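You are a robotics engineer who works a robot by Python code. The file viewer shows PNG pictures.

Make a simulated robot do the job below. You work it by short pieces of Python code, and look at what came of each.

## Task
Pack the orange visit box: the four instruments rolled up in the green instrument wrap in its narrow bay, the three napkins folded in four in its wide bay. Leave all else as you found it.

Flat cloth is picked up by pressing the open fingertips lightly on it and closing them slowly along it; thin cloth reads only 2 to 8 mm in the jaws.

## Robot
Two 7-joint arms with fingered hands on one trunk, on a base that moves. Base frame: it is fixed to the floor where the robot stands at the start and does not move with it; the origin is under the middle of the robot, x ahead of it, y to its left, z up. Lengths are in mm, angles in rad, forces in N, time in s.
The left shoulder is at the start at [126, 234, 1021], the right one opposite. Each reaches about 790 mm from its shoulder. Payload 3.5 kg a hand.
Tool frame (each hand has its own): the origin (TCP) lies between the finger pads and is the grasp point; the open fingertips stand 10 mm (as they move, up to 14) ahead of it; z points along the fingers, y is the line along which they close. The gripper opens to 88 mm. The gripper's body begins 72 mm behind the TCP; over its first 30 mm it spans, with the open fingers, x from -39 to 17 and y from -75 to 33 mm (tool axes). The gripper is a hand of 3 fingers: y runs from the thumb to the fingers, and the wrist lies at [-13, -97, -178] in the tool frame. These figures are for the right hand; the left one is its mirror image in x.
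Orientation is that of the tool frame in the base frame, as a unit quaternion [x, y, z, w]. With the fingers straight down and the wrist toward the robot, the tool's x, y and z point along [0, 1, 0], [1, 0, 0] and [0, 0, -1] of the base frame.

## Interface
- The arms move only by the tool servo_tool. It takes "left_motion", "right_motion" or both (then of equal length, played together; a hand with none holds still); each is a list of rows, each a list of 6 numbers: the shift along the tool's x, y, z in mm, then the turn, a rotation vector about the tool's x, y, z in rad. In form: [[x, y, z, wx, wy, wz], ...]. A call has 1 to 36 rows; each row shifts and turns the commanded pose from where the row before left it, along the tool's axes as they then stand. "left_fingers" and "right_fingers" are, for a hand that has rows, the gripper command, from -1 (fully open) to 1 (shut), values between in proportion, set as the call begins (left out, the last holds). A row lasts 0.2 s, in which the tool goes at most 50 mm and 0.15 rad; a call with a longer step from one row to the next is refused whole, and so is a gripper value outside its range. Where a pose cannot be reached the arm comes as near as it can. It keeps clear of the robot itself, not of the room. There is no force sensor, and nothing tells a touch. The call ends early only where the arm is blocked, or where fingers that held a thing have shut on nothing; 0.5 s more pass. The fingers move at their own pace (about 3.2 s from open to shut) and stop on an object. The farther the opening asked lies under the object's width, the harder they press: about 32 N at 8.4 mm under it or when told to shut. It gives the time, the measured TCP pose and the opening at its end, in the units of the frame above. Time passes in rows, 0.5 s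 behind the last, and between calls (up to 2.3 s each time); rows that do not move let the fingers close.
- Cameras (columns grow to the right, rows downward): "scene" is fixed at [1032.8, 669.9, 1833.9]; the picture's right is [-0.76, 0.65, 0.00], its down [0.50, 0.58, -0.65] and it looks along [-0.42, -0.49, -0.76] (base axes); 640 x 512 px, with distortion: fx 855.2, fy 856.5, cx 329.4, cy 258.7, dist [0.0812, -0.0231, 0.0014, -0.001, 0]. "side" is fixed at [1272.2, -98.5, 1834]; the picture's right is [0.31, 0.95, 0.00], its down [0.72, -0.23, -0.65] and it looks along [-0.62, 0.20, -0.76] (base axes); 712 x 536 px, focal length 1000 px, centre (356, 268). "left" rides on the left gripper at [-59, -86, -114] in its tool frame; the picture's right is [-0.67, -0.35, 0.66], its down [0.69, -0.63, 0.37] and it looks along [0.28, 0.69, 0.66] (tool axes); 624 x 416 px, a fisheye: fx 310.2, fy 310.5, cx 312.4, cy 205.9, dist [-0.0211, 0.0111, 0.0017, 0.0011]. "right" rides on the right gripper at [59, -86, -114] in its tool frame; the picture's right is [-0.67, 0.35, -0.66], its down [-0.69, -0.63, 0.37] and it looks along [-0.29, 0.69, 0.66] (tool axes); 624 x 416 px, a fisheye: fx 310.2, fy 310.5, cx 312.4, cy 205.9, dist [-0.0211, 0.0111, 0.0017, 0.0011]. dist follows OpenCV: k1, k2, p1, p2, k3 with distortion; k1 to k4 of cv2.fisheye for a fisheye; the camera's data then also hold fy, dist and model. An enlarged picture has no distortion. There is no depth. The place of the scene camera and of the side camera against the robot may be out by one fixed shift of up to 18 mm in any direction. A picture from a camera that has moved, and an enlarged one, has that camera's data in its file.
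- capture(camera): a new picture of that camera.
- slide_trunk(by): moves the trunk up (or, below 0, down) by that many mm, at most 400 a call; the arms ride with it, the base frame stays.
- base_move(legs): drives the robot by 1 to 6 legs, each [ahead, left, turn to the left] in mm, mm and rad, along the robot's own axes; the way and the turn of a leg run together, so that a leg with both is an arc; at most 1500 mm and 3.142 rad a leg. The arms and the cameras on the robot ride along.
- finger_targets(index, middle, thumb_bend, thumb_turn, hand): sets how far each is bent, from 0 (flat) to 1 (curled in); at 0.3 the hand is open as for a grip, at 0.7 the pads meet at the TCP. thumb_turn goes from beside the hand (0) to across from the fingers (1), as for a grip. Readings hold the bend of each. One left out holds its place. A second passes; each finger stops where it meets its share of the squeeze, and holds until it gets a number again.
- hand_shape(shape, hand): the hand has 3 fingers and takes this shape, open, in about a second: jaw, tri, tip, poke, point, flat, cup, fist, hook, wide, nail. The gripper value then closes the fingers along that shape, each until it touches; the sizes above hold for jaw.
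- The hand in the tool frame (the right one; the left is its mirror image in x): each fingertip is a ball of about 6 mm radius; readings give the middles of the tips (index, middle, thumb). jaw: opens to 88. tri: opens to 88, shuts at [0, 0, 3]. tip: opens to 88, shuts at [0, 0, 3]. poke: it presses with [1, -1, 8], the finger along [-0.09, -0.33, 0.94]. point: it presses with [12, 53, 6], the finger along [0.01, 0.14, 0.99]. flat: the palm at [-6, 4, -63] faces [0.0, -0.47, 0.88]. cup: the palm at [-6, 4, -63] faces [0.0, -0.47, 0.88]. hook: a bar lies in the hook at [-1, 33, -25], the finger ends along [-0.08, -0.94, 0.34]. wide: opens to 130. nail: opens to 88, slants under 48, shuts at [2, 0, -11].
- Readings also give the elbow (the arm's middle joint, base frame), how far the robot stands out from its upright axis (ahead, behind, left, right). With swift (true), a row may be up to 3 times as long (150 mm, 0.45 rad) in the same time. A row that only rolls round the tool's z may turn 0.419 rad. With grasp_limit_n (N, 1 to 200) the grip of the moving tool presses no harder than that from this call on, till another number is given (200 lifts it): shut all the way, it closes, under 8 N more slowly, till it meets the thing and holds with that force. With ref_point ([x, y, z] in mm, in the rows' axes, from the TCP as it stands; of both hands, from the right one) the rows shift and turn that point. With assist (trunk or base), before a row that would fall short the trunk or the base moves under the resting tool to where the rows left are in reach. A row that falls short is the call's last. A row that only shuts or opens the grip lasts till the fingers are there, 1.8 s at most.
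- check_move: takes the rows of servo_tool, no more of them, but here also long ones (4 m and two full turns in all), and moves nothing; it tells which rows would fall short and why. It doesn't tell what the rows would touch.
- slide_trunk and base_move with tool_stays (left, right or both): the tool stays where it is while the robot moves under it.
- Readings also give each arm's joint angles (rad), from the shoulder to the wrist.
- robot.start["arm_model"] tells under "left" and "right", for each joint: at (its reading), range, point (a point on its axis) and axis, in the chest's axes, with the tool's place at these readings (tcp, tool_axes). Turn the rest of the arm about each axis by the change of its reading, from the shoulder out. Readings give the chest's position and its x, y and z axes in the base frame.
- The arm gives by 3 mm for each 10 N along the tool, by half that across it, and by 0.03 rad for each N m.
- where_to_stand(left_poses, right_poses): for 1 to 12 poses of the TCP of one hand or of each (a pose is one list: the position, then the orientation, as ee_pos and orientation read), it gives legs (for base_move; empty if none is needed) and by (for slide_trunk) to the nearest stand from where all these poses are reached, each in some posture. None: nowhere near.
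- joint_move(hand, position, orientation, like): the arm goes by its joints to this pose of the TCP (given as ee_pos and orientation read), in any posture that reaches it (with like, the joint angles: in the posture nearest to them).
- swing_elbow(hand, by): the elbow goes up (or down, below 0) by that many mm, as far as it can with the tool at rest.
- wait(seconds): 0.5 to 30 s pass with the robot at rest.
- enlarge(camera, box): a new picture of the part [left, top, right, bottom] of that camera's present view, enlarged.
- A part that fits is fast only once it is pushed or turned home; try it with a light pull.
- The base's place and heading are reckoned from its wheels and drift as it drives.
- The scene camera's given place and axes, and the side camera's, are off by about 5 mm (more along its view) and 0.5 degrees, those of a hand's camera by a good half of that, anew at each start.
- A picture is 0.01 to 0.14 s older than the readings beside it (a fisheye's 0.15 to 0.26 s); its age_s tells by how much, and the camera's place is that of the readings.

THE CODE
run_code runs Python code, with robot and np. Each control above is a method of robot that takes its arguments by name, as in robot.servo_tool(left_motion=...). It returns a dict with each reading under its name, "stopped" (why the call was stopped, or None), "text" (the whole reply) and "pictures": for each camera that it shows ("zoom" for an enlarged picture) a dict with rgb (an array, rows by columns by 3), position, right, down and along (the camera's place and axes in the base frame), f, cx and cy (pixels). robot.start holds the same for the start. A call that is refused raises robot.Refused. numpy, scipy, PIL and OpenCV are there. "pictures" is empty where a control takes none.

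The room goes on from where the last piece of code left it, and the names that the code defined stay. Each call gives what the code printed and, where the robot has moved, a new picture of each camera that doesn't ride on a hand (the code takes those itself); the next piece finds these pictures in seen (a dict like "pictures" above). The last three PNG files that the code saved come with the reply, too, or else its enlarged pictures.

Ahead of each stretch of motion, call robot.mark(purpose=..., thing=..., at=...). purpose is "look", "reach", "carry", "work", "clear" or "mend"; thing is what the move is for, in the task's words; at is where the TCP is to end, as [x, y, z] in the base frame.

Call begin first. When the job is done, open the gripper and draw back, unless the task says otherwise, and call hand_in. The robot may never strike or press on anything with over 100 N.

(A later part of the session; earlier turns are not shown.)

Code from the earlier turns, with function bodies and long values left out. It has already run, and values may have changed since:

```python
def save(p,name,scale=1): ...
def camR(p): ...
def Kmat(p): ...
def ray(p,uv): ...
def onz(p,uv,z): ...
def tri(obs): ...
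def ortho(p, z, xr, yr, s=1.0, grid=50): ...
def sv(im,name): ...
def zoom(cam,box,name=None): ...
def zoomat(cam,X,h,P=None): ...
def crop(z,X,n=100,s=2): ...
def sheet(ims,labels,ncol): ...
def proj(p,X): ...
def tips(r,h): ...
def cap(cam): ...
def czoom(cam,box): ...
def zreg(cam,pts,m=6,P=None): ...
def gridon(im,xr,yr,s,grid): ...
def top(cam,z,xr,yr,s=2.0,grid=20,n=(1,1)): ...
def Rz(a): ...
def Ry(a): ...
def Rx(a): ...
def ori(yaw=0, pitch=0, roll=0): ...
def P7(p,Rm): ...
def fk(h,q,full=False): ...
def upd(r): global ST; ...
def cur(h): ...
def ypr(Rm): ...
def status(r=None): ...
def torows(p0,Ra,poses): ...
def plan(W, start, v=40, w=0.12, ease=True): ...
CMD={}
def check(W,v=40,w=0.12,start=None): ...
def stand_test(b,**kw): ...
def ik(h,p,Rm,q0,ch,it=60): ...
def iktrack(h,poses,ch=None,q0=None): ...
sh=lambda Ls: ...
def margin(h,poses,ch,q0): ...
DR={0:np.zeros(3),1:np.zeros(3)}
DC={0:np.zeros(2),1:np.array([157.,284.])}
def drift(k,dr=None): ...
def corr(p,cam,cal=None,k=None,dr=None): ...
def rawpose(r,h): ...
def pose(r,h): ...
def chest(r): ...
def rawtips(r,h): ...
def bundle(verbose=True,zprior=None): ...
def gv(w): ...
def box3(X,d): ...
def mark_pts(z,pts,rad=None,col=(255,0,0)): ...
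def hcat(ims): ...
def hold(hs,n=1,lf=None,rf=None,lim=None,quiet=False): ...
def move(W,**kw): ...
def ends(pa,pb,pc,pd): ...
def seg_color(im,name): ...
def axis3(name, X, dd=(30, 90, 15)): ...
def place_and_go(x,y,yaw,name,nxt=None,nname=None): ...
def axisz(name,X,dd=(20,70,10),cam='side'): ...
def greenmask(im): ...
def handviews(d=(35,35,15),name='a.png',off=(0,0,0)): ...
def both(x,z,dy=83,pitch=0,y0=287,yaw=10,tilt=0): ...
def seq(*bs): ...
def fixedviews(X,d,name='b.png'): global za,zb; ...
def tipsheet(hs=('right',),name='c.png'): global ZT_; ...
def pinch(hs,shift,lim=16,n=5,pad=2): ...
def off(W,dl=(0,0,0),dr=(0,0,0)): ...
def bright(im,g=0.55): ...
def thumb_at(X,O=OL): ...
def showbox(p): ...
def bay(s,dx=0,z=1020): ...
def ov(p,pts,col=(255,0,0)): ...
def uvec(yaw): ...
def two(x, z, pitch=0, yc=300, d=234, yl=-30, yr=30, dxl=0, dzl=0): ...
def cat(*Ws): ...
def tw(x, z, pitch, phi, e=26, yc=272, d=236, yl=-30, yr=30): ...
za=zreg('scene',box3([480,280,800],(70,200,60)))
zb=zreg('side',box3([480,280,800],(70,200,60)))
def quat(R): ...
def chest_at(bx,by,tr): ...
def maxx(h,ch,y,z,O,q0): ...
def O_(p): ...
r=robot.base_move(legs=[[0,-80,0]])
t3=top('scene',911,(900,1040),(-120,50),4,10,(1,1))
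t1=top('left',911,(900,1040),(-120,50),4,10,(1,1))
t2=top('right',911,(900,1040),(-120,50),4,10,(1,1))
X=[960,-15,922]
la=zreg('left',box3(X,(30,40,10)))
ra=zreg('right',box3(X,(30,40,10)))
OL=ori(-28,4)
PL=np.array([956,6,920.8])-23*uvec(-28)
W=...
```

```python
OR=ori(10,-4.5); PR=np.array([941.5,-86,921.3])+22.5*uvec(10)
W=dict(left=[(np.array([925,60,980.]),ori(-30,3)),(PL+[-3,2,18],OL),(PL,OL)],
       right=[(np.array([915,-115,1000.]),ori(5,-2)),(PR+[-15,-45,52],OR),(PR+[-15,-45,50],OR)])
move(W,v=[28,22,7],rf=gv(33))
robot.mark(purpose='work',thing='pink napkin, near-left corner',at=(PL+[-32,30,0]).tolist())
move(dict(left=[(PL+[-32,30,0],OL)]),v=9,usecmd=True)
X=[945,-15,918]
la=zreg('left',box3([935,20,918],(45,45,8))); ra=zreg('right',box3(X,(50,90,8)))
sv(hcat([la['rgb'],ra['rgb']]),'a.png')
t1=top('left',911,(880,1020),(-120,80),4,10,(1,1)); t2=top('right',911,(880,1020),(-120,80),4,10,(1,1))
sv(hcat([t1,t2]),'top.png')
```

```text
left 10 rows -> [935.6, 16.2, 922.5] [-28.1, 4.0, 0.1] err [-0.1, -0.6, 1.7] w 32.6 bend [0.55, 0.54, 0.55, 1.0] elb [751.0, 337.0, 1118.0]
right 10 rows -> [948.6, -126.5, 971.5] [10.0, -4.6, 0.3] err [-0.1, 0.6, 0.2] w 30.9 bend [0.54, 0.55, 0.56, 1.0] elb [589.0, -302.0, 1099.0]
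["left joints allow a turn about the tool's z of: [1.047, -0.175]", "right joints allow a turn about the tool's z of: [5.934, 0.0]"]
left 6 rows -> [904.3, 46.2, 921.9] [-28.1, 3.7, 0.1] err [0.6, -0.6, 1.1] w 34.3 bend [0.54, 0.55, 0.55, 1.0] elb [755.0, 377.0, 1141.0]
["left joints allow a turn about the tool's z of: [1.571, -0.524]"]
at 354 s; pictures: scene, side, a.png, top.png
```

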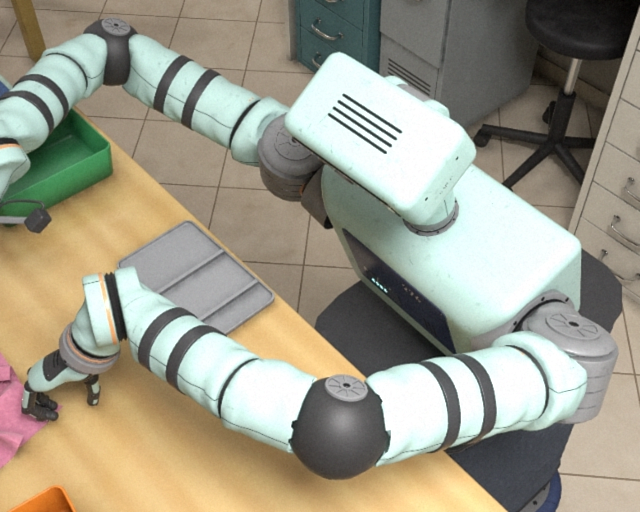

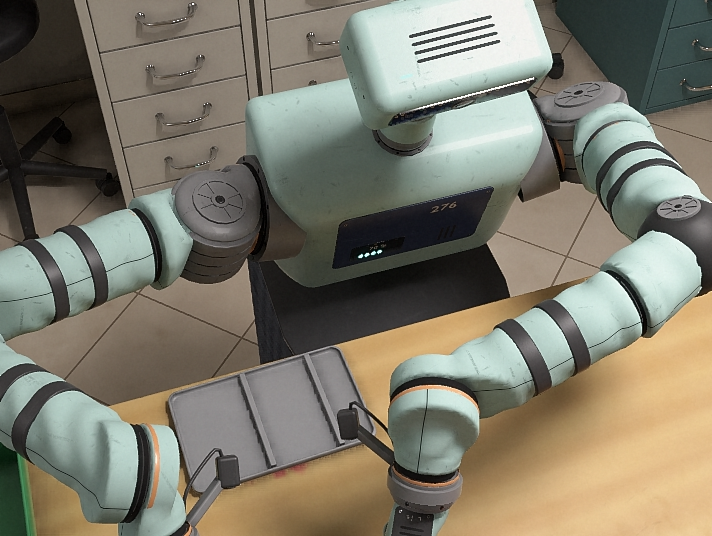

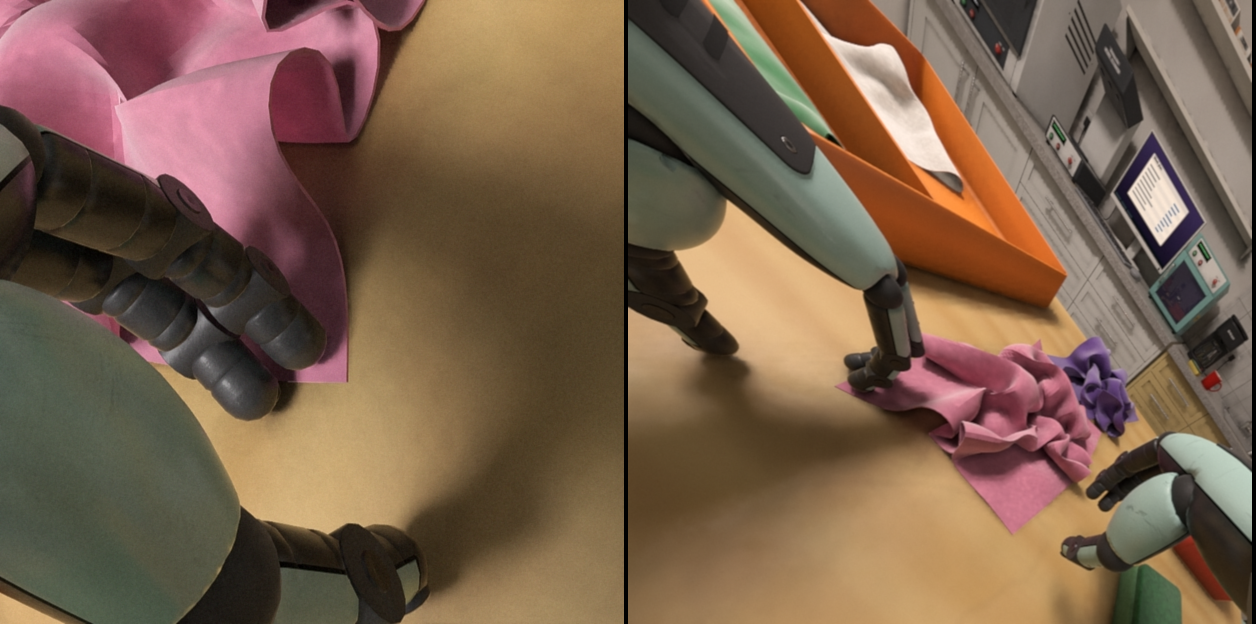

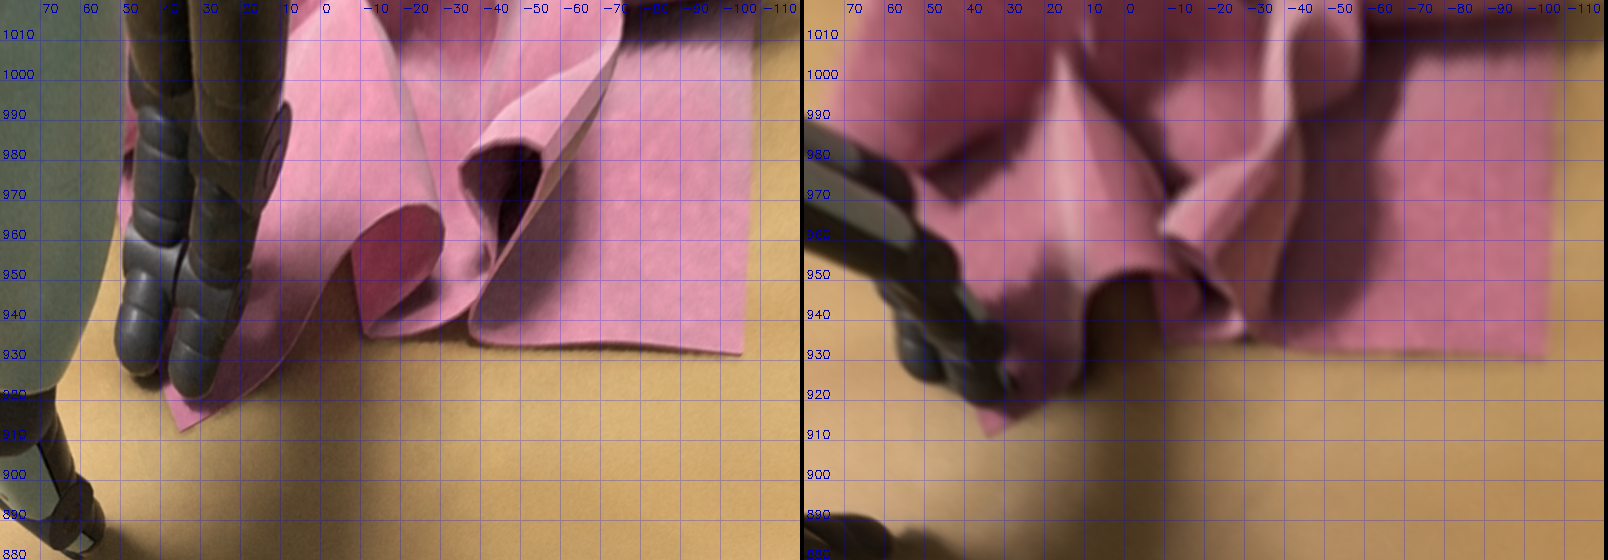

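```python
def corner_plan(C,yaw,w=33,ins=7,push=10,side=0):
    u=uvec(yaw); n=np.array([-u[1],u[0],0])
    P=np.array([C[0],C[1],0.])+(ins+w/2+6.5)*u+side*n
    O1=ori(yaw,-4.5); O2=ori(yaw,-0.8)
    return dict(hover=(P+[0,0,944],O1),near=(P+[0,0,928],O1),press=(P+[0,0,921.2],O1),push=(P+push*u+[0,0,921.2],O1),level=(P+push*u+[0,0,919.0],O2))
cl=corner_plan((912.5,35),-22,push=8,side=1); cr=corner_plan((931,-105),10,ins=9,side=7,push=11)
p,R=CMD['left'] if 'left' in CMD else cur('left')
W=dict(left=[(np.array([906,46,938.]),ori(-27,2)),cl['hover'],cl['near'],cl['press']],right=[(np.array([955,-112,960.]),OR),cr['hover'],cr['near'],cr['press']])
W2=dict(left=[cl['push']],right=[cr['push']])
print(cl['push'][0],cr['push'][0])
move(cat(W,W2),chk=True,usecmd=True)
```

```text
[948.11  21.69 921.2 ] [972.13 -90.64 921.2 ]
4 rows; every row is in reach
left fingertips at the last pose, as now bent (base frame): [[963.0, 8.0, 920.0], [969.0, 21.0, 920.0], [922.0, 31.0, 916.0]]
right fingertips at the last pose, as now bent (base frame): [[990.0, -80.0, 919.0], [992.0, -94.0, 919.0], [946.0, -93.0, 917.0]]
at 354 s; pictures: scene, side
```

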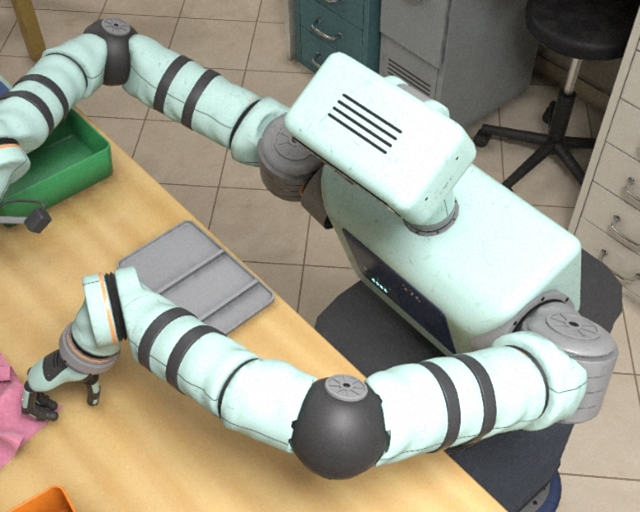

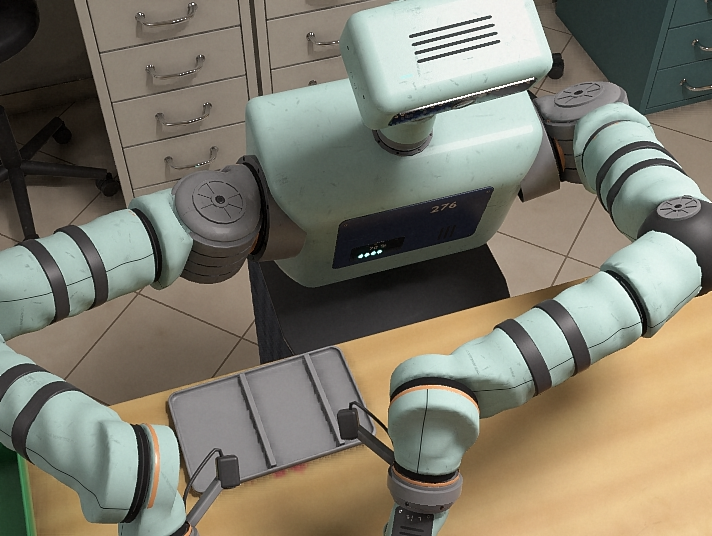

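```python
robot.mark(purpose='reach',thing='pink napkin, two near corners',at=[948,22,920])
move(W,v=[14,22,14,5],usecmd=True)
move(W2,v=5,usecmd=True)
la=zreg('left',box3(cl['push'][0]-[0,0,3],(34,30,8))); ra=zreg('right',box3(cr['push'][0]-[0,0,3],(34,30,8)))
sv(hcat([la['rgb'],ra['rgb']]),'a.png')
```

```text
left 7 rows -> [941.2, 24.0, 922.2] [-22.2, -4.6, 0.1] err [0.5, -0.7, 1.0] w 33.7 bend [0.55, 0.55, 0.55, 1.0] elb [752.0, 352.0, 1133.0]
right 7 rows -> [961.0, -91.9, 922.5] [10.1, -4.5, 0.3] err [-0.3, 0.7, 1.3] w 31.3 bend [0.54, 0.55, 0.56, 1.0] elb [616.0, -294.0, 1079.0]
["left joints allow a turn about the tool's z of: [1.396, -0.349]", "right joints allow a turn about the tool's z of: [6.283, -0.175]"]
left 4 rows -> [947.7, 21.4, 922.3] [-22.2, -4.5, 0.1] err [-0.4, -0.3, 1.1] w 34.7 bend [0.55, 0.55, 0.54, 1.0] elb [752.0, 348.0, 1129.0]
right 4 rows -> [972.1, -90.3, 922.5] [10.0, -4.5, 0.2] err [0.0, 0.3, 1.3] w 32.6 bend [0.54, 0.55, 0.54, 1.0] elb [626.0, -289.0, 1076.0]
["left joints allow a turn about the tool's z of: [1.396, -0.175]", "right joints allow a turn about the tool's z of: [5.934, -0.175]"]
at 357 s; pictures: scene, side, a.png
```

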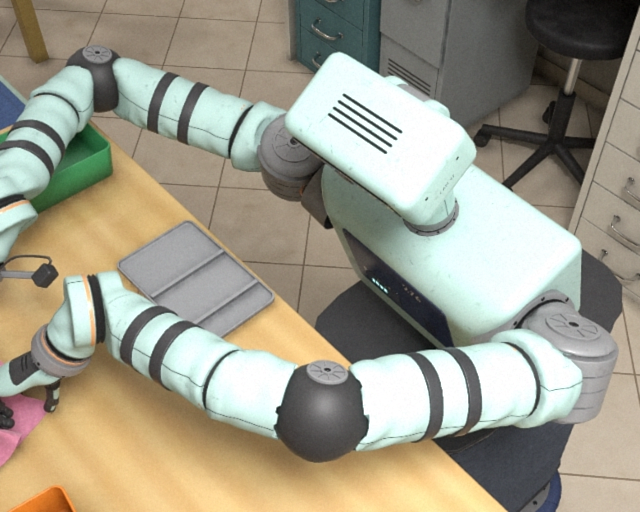

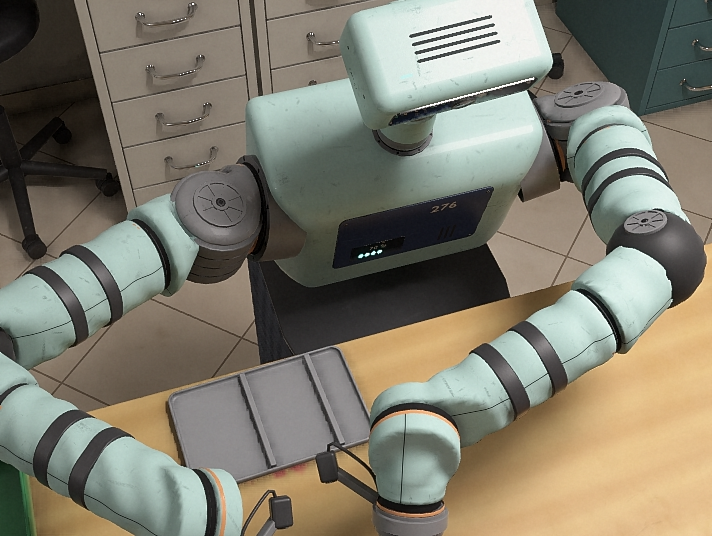

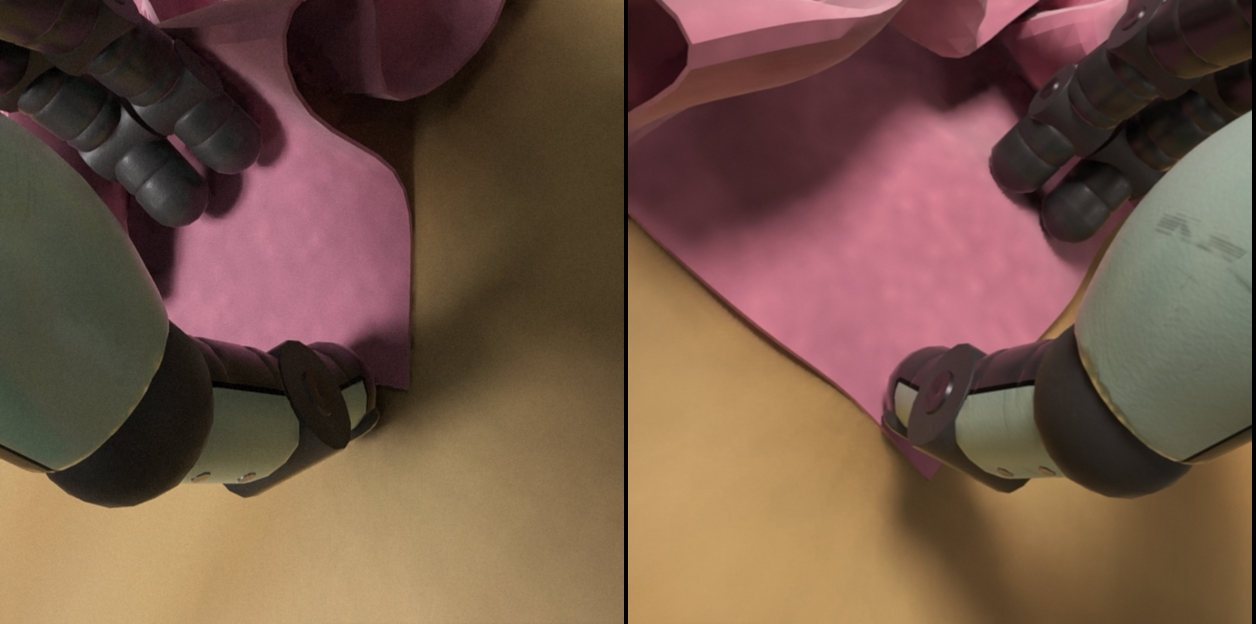

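```python
move(dict(left=[cl['level']],right=[cr['level']]),v=5,usecmd=True)
hold(['left','right'],1,lf=gv(14),rf=gv(14),lim=8)
la=zreg('left',box3(cl['push'][0]-[0,0,3],(34,30,8))); ra=zreg('right',box3(cr['push'][0]-[0,0,3],(34,30,8)))
sv(hcat([la['rgb'],ra['rgb']]),'a.png')
```

```text
left 1 rows -> [948.2, 21.2, 920.3] [-21.7, -0.5, -0.1] err [0.1, -0.5, 1.3] w 33.0 bend [0.55, 0.55, 0.56, 1.0] elb [751.0, 340.0, 1123.0]
right 1 rows -> [972.0, -89.9, 920.7] [10.2, -0.7, 0.1] err [-0.1, 0.7, 1.7] w 32.3 bend [0.55, 0.55, 0.55, 1.0] elb [635.0, -284.0, 1077.0]
["left joints allow a turn about the tool's z of: [1.222, -0.175]", "right joints allow a turn about the tool's z of: [2.967, 0.0]"]
left grip [947.9, 21.1, 919.4] w 11.2 bend [0.71, 0.68, 0.65, 1.0] tips [[-3.2, 5.8, 2.2], [8.7, 10.2, 1.5], [-0.9, -7.3, 0.9]] t 359.5 None
right grip [971.9, -89.9, 919.8] w 9.9 bend [0.7, 0.67, 0.66, 1.0] tips [[5.2, 6.4, 2.6], [-9.4, 9.8, 2.7], [0.7, -8.1, 1.3]] t 359.5 None
at 360 s; pictures: scene, side, a.png
```

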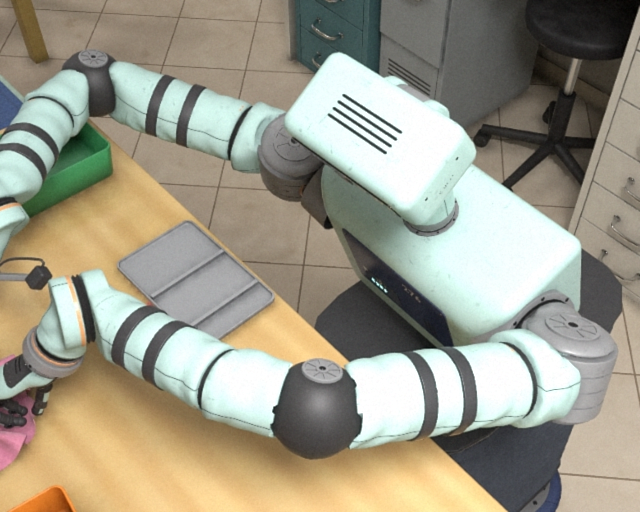

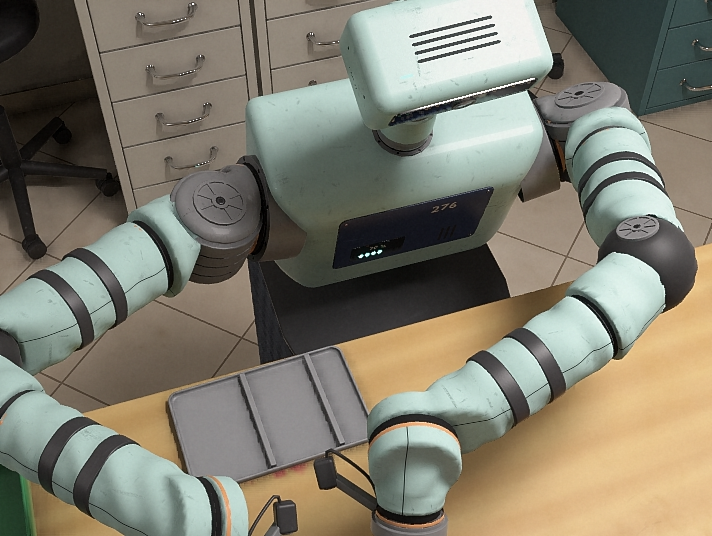

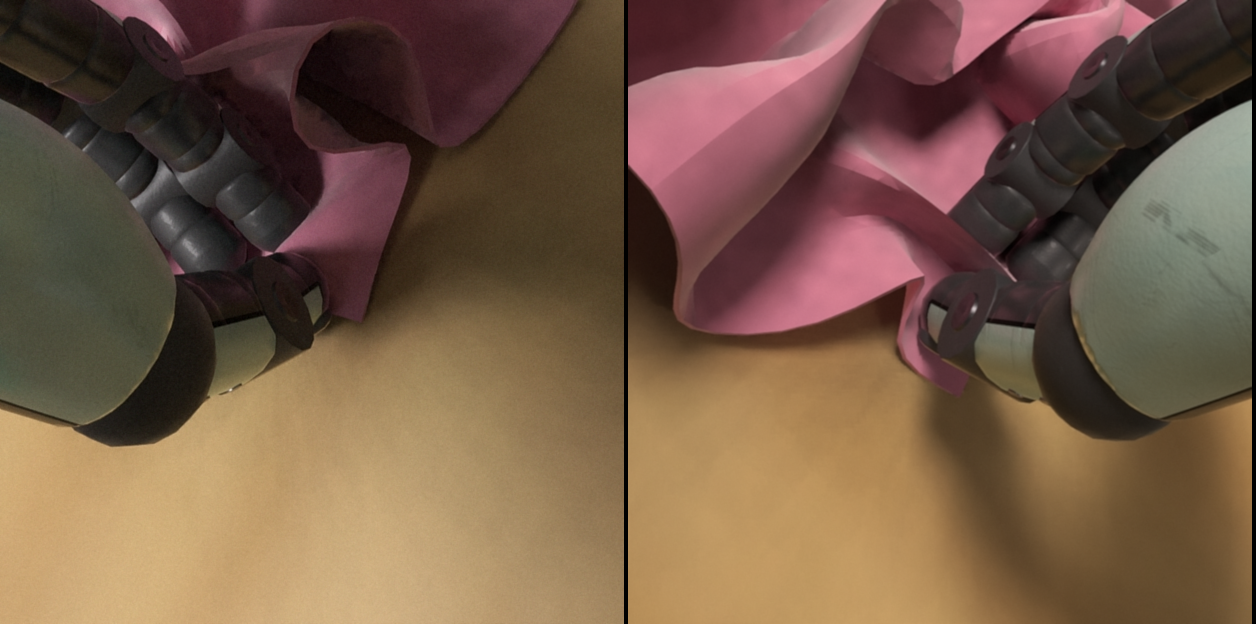

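```python
hold(['left','right'],1,lf=1,rf=1,lim=8)
robot.mark(purpose='carry',thing='pink napkin',at=[760,330,1190])
W=dict(left=[(cl['level'][0]+[0,1,12],cl['level'][1]),(np.array([930,55,965.]),ori(-24,-1))],right=[(cr['level'][0]+[0,0,12],cr['level'][1]),(np.array([935,-95,965.]),ori(10,-1))])
move(W,v=11,usecmd=True)
la=zreg('left',box3(cur('left')[0],(34,30,12))); ra=zreg('right',box3(cur('right')[0],(34,30,12)))
sv(hcat([la['rgb'],ra['rgb']]),'a.png')
sv(hcat([cap('left')['rgb'],cap('right')['rgb']]),'hands.png')
```

```text
left grip [948.0, 21.0, 919.9] w 5.4 bend [0.7, 0.7, 0.67, 1.0] tips [[-4.2, 5.2, 3.7], [8.4, 7.2, 2.2], [0.3, -5.9, 2.0]] t 360.9 None
right grip [972.1, -90.2, 919.7] w 6.8 bend [0.71, 0.7, 0.67, 1.0] tips [[3.7, 6.4, 2.4], [-9.3, 6.3, 1.8], [0.0, -6.6, 0.8]] t 360.9 None
left 7 rows -> [930.8, 53.8, 964.6] [-23.8, -1.1, -0.0] err [0.8, -1.2, -0.4] w 2.0 bend [0.7, 0.7, 0.68, 1.0] elb [749.0, 383.0, 1159.0]
right 7 rows -> [935.9, -94.7, 964.9] [10.0, -0.7, 0.2] err [0.9, 0.3, -0.1] w 6.5 bend [0.71, 0.7, 0.67, 1.0] elb [606.0, -295.0, 1099.0]
["left joints allow a turn about the tool's z of: [1.571, -0.524]", "right joints allow a turn about the tool's z of: [5.934, 0.0]"]
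at 363 s; pictures: scene, side, a.png, hands.png
```

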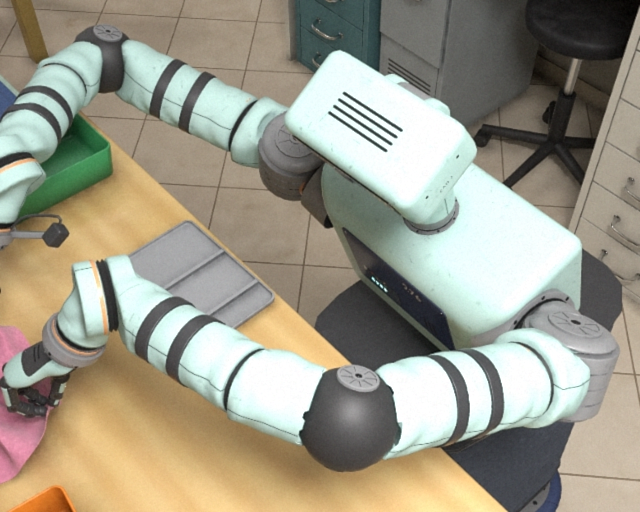

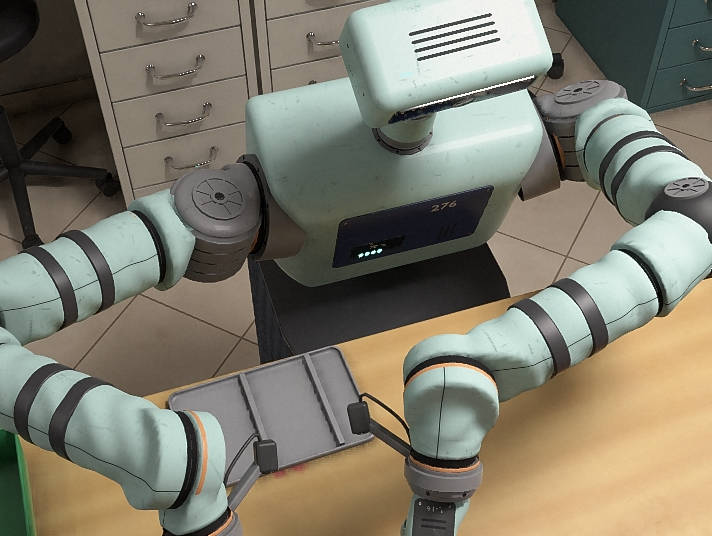

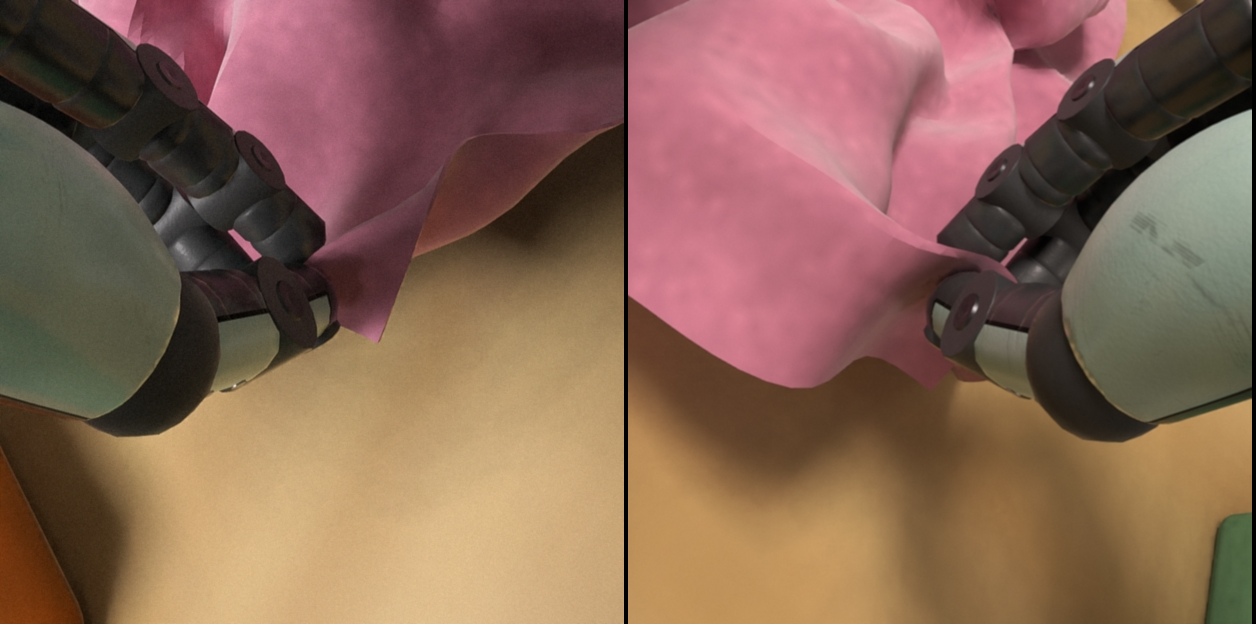

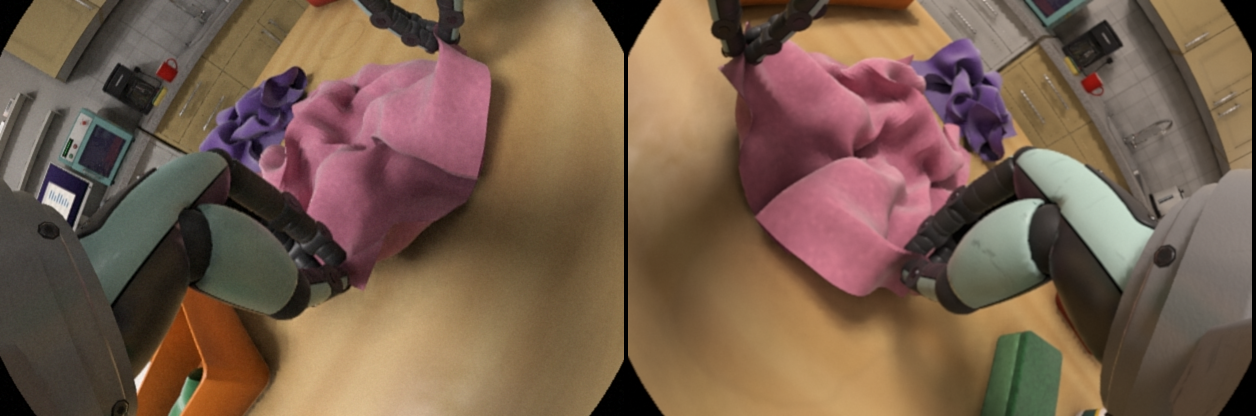

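```python
W=dict(left=[(np.array([880,165,1050.]),Ry(np.radians(-8))@ori(-22,0))],right=[(np.array([880,-68,1050.]),Ry(np.radians(-8))@ori(10,0))])
move(W,chk=True)
```

```text
5 rows; every row is in reach
left fingertips at the last pose, as now bent (base frame): [[877.0, 160.0, 1048.0], [884.0, 173.0, 1048.0], [869.0, 169.0, 1047.0]]
right fingertips at the last pose, as now bent (base frame): [[880.0, -61.0, 1049.0], [882.0, -74.0, 1049.0], [869.0, -68.0, 1048.0]]
at 363 s; pictures: scene, side
```

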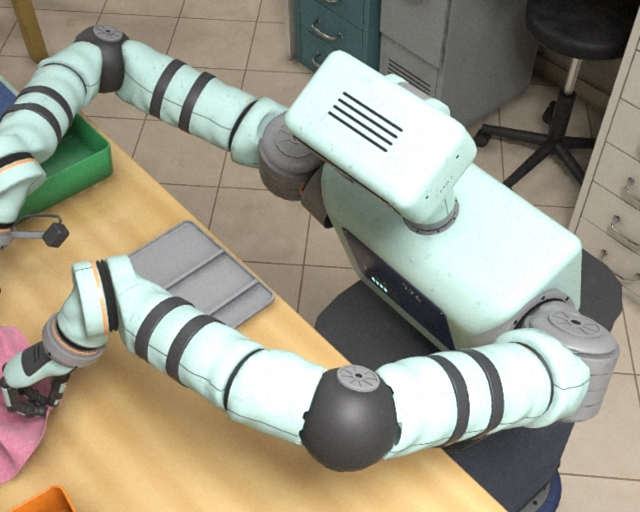

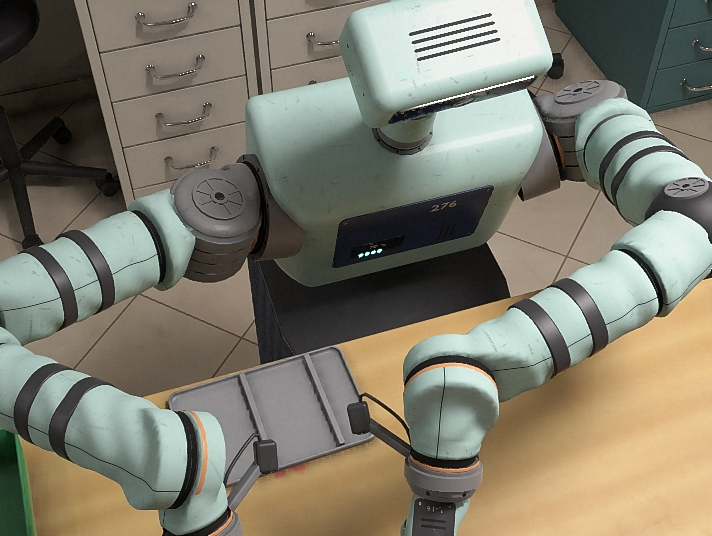

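```python
move(W,v=20)
sv(hcat([cap('left')['rgb'],cap('right')['rgb']]),'hands0.png')
r=robot.slide_trunk(by=150); print(r['stopped']); upd(r); CMD.clear(); status()
fixedviews([880,50,1060],(40,150,150),'fx.png')
sv(hcat([cap('left')['rgb'],cap('right')['rgb']]),'hands.png')
```

```text
left 9 rows -> [879.7, 165.1, 1050.7] [-22.4, -7.0, 2.9] err [-0.3, 0.1, 0.7] w 2.0 bend [0.7, 0.7, 0.68, 1.0] elb [707.0, 498.0, 1222.0]
right 9 rows -> [879.4, -67.5, 1049.7] [10.0, -8.0, -1.4] err [-0.6, 0.5, -0.3] w 6.5 bend [0.71, 0.7, 0.67, 1.0] elb [575.0, -300.0, 1123.0]
["left joints allow a turn about the tool's z of: [1.92, -1.222]", "right joints allow a turn about the tool's z of: [5.934, -0.175]"]
None
left [880.9, 165.2, 1198.1] [-22.4, -7.6, 3.1] w 2.0 bend [0.7, 0.7, 0.68, 1.0] elb [673.0, 489.0, 1352.0]
right [880.2, -68.0, 1198.4] [10.1, -8.3, -1.4] w 6.5 bend [0.71, 0.7, 0.67, 1.0] elb [557.0, -286.0, 1278.0]
t 368.3 stopped None base [352.4, 206.6, -0.002] chest [357.1, 202.0, 1183.9]
at 369 s; pictures: scene, side, hands0.png, fx.png, hands.png
```

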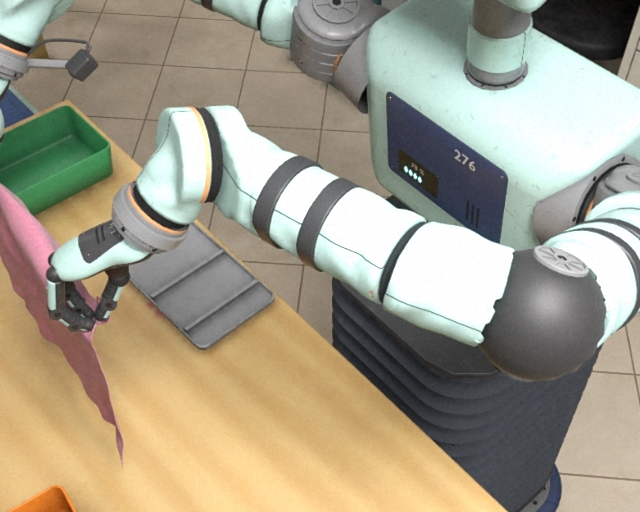

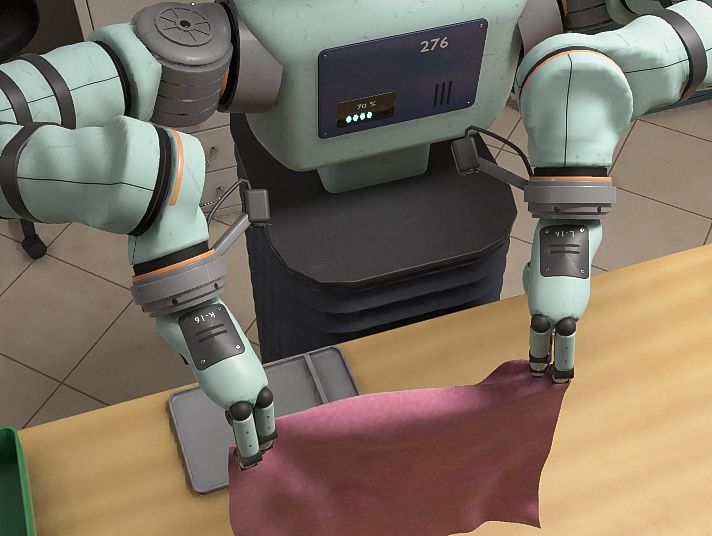

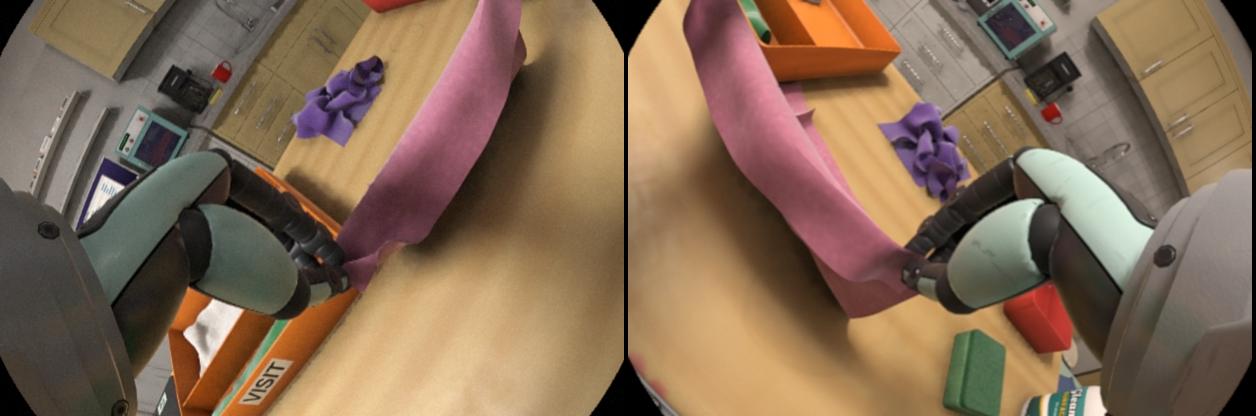

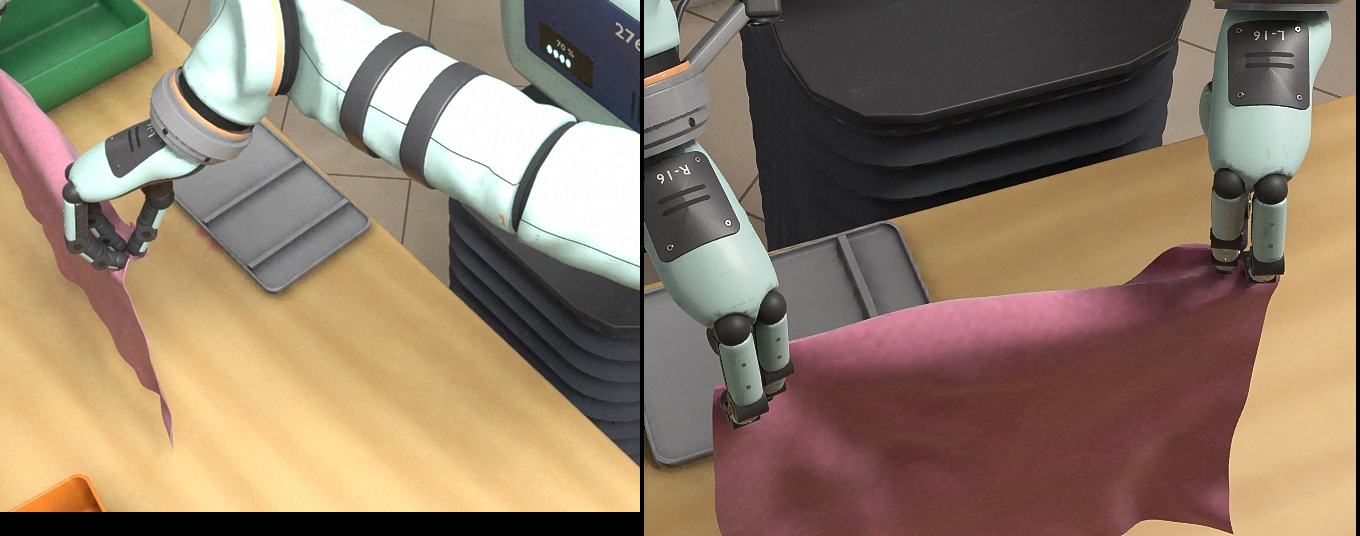

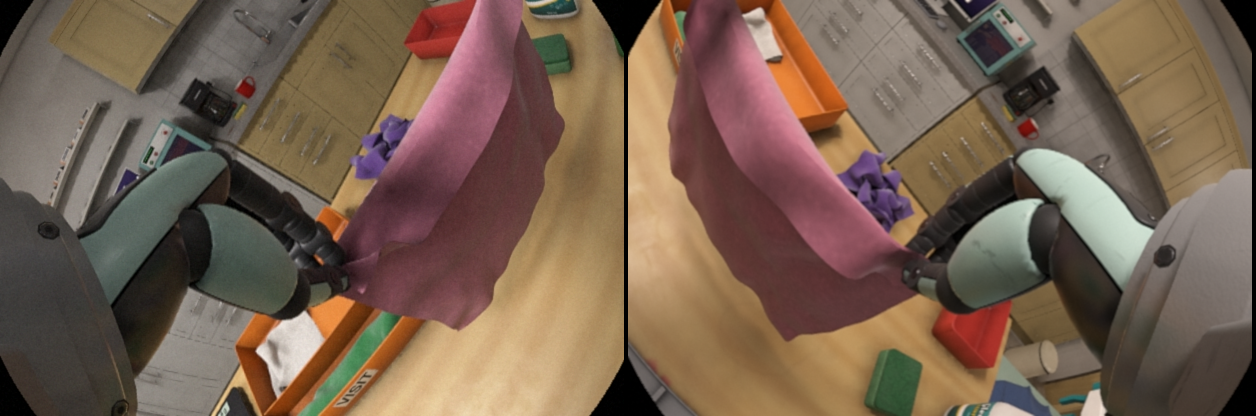

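```python
la=cap('left'); ra=cap('right')
print(tri([(zb,(589,533)),(za,(173,448)),(la,(459,330))]))
print(tri([(ra,(159,341)),(la,(564,125))]))
l2=zreg('left',box3(cur('left')[0],(40,45,25))); r2=zreg('right',box3(cur('right')[0],(40,45,25)))
sv(hcat([l2['rgb'],r2['rgb']]),'a.png')
```

```text
(array([903.33, 184.42, 960.44]), [5.7, 5.2, 0.9])
(array([878.05, -86.16, 971.13]), [0.5, 0.5])
at 370 s; pictures: a.png
```

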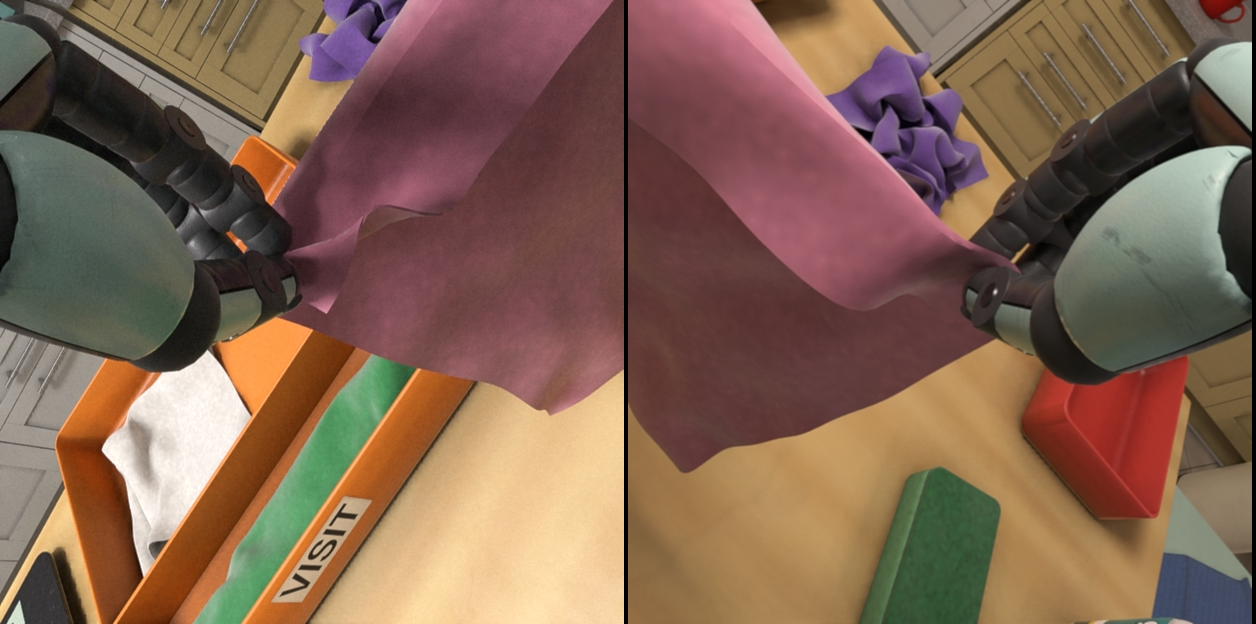

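```python
kw=dict(e=11,yc=245,d=246,yl=-25,yr=20)
W0=cat(tw(800,1195,-16,0,e=8,yc=170,d=242,yl=-24,yr=15),tw(725,1178,-22,0,**kw))
W=cat(tw(722,1158,-21,0,**kw),tw(757,1127,-18,-8,**kw),tw(855,1070,-8,-15,**kw),tw(932,1022,0,-18,**kw),tw(903,1003,0,0,**kw))
W3=cat(tw(850,995,0,25,**kw),tw(810,970,0,55,**kw),tw(790,938,0,85,**kw))
move(cat(W0,W,W3),chk=True)
```

```text
19 rows; left hand would fall short: row 6, 7 (row 6: joint 4 at its end (1 is at the shoulder); short by 6.0 mm and 0.0 rad; another posture of the arm reaches the last pose; with assist the robot looks for a place from which the rows are in reach)
right hand would fall short: row 7, 8 (row 7: joint 4, 5 at its end (1 is at the shoulder); short by 21.0 mm and 0.035 rad; another posture of the arm reaches the last pose; with assist the robot looks for a place from which the rows are in reach)
left fingertips at the last pose, as now bent (base frame): [[785.0, 363.0, 937.0], [791.0, 375.0, 937.0], [777.0, 372.0, 938.0]]
right fingertips at the last pose, as now bent (base frame): [[799.0, 129.0, 936.0], [804.0, 116.0, 936.0], [791.0, 120.0, 937.0]]
at 370 s; pictures: scene, side
```

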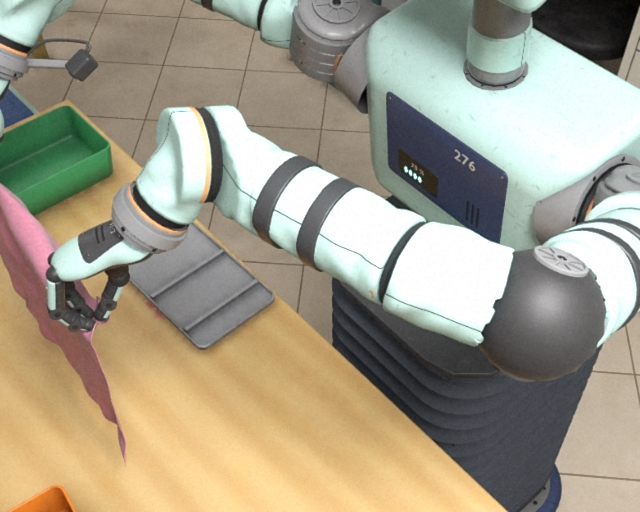

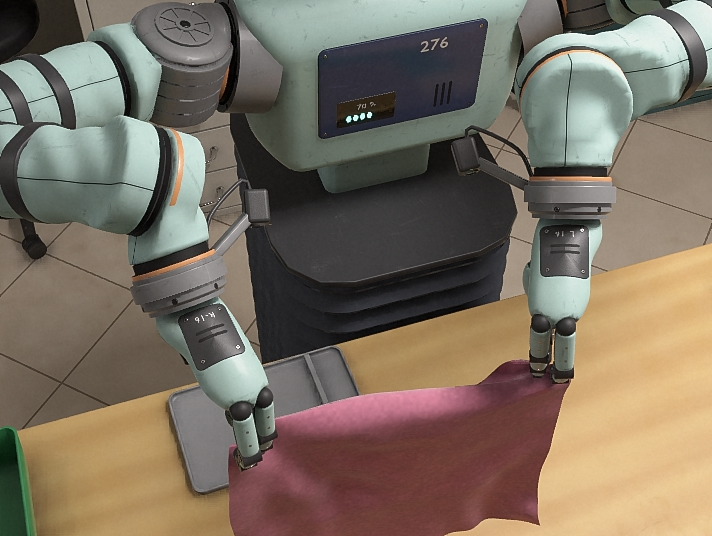

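```python
W0=cat(tw(805,1195,-8,0,e=8,yc=170,d=242,yl=-24,yr=15),tw(742,1178,-6,0,**kw))
W=cat(tw(738,1158,-5,0,**kw),tw(772,1127,-4,-8,**kw),tw(868,1070,-2,-15,**kw),tw(942,1022,0,-18,**kw),tw(913,1003,0,0,**kw))
W3=cat(tw(860,995,0,25,**kw),tw(820,970,0,55,**kw),tw(785,938,0,85,**kw))
move(cat(W0,W,W3),chk=True)
```

```text
19 rows; every row is in reach
left fingertips at the last pose, as now bent (base frame): [[780.0, 363.0, 937.0], [786.0, 375.0, 937.0], [772.0, 372.0, 938.0]]
right fingertips at the last pose, as now bent (base frame): [[794.0, 129.0, 936.0], [799.0, 116.0, 936.0], [786.0, 120.0, 937.0]]
at 370 s; pictures: scene, side
```

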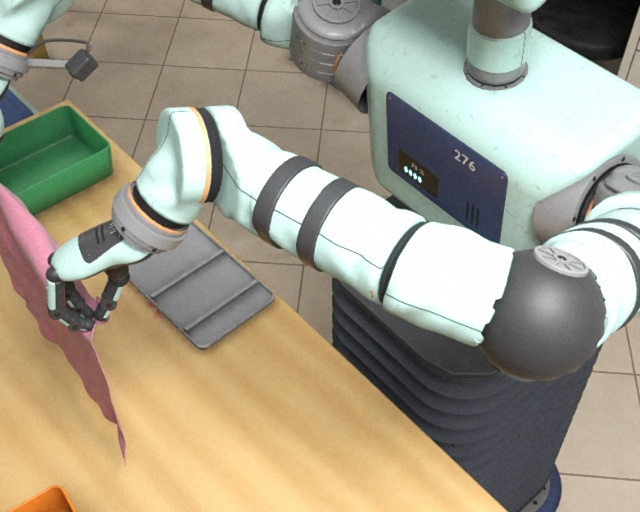

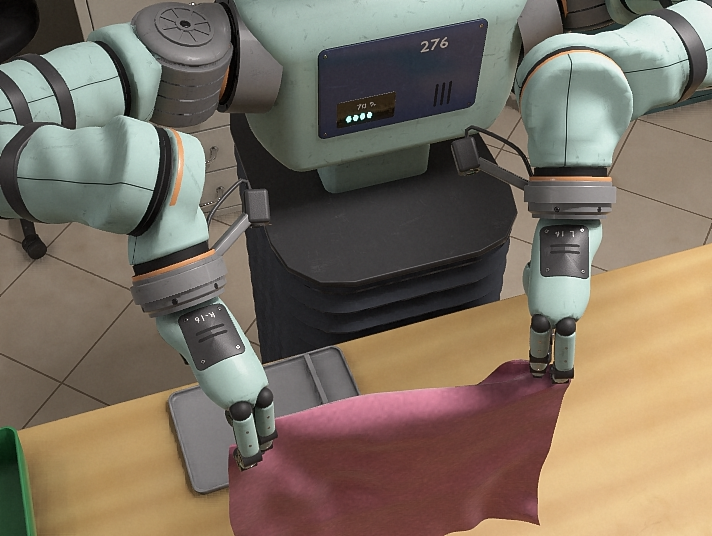

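```python
move(W0,v=24)
robot.mark(purpose='work',thing='pink napkin, first fold',at=[795,368,925])
move(W,v=[12,14,22,20,14])
fixedviews([830,245,950],(100,160,50),'fx.png')
sv(hcat([cap('left')['rgb'],cap('right')['rgb']]),'hands.png')
sv(hcat([top('side',911,(720,920),(240,420),3,20,(1,1)),top('scene',911,(720,920),(70,250),3,20,(1,1))]),'top.png')
```

```text
left 12 rows -> [739.9, 368.7, 1181.3] [-25.0, -5.2, 2.7] err [-2.1, 0.7, 3.3] w 1.0 bend [0.71, 0.71, 0.69, 1.0] elb [526.0, 687.0, 1331.0]
right 12 rows -> [740.8, 122.9, 1168.6] [20.3, -5.3, -2.4] err [-1.2, 0.9, 1.6] w 6.5 bend [0.7, 0.7, 0.67, 1.0] elb [638.0, -205.0, 1305.0]
["left joints allow a turn about the tool's z of: [1.396, -1.92]", "right joints allow a turn about the tool's z of: [5.934, -0.524]"]
left 19 rows -> [911.9, 366.8, 1001.9] [-25.1, -0.4, -0.1] err [-1.1, -1.2, -1.1] w 0.7 bend [0.71, 0.71, 0.69, 1.0] elb [639.0, 637.0, 1237.0]
right 19 rows -> [912.5, 121.6, 991.8] [19.8, -0.2, 0.1] err [-0.5, -0.4, -0.2] w 6.5 bend [0.7, 0.7, 0.67, 1.0] elb [681.0, -175.0, 1190.0]
["left joints allow a turn about the tool's z of: [1.92, -2.094]", "right joints allow a turn about the tool's z of: [2.443, -0.349]"]
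at 378 s; pictures: scene, side, fx.png, hands.png, top.png
```

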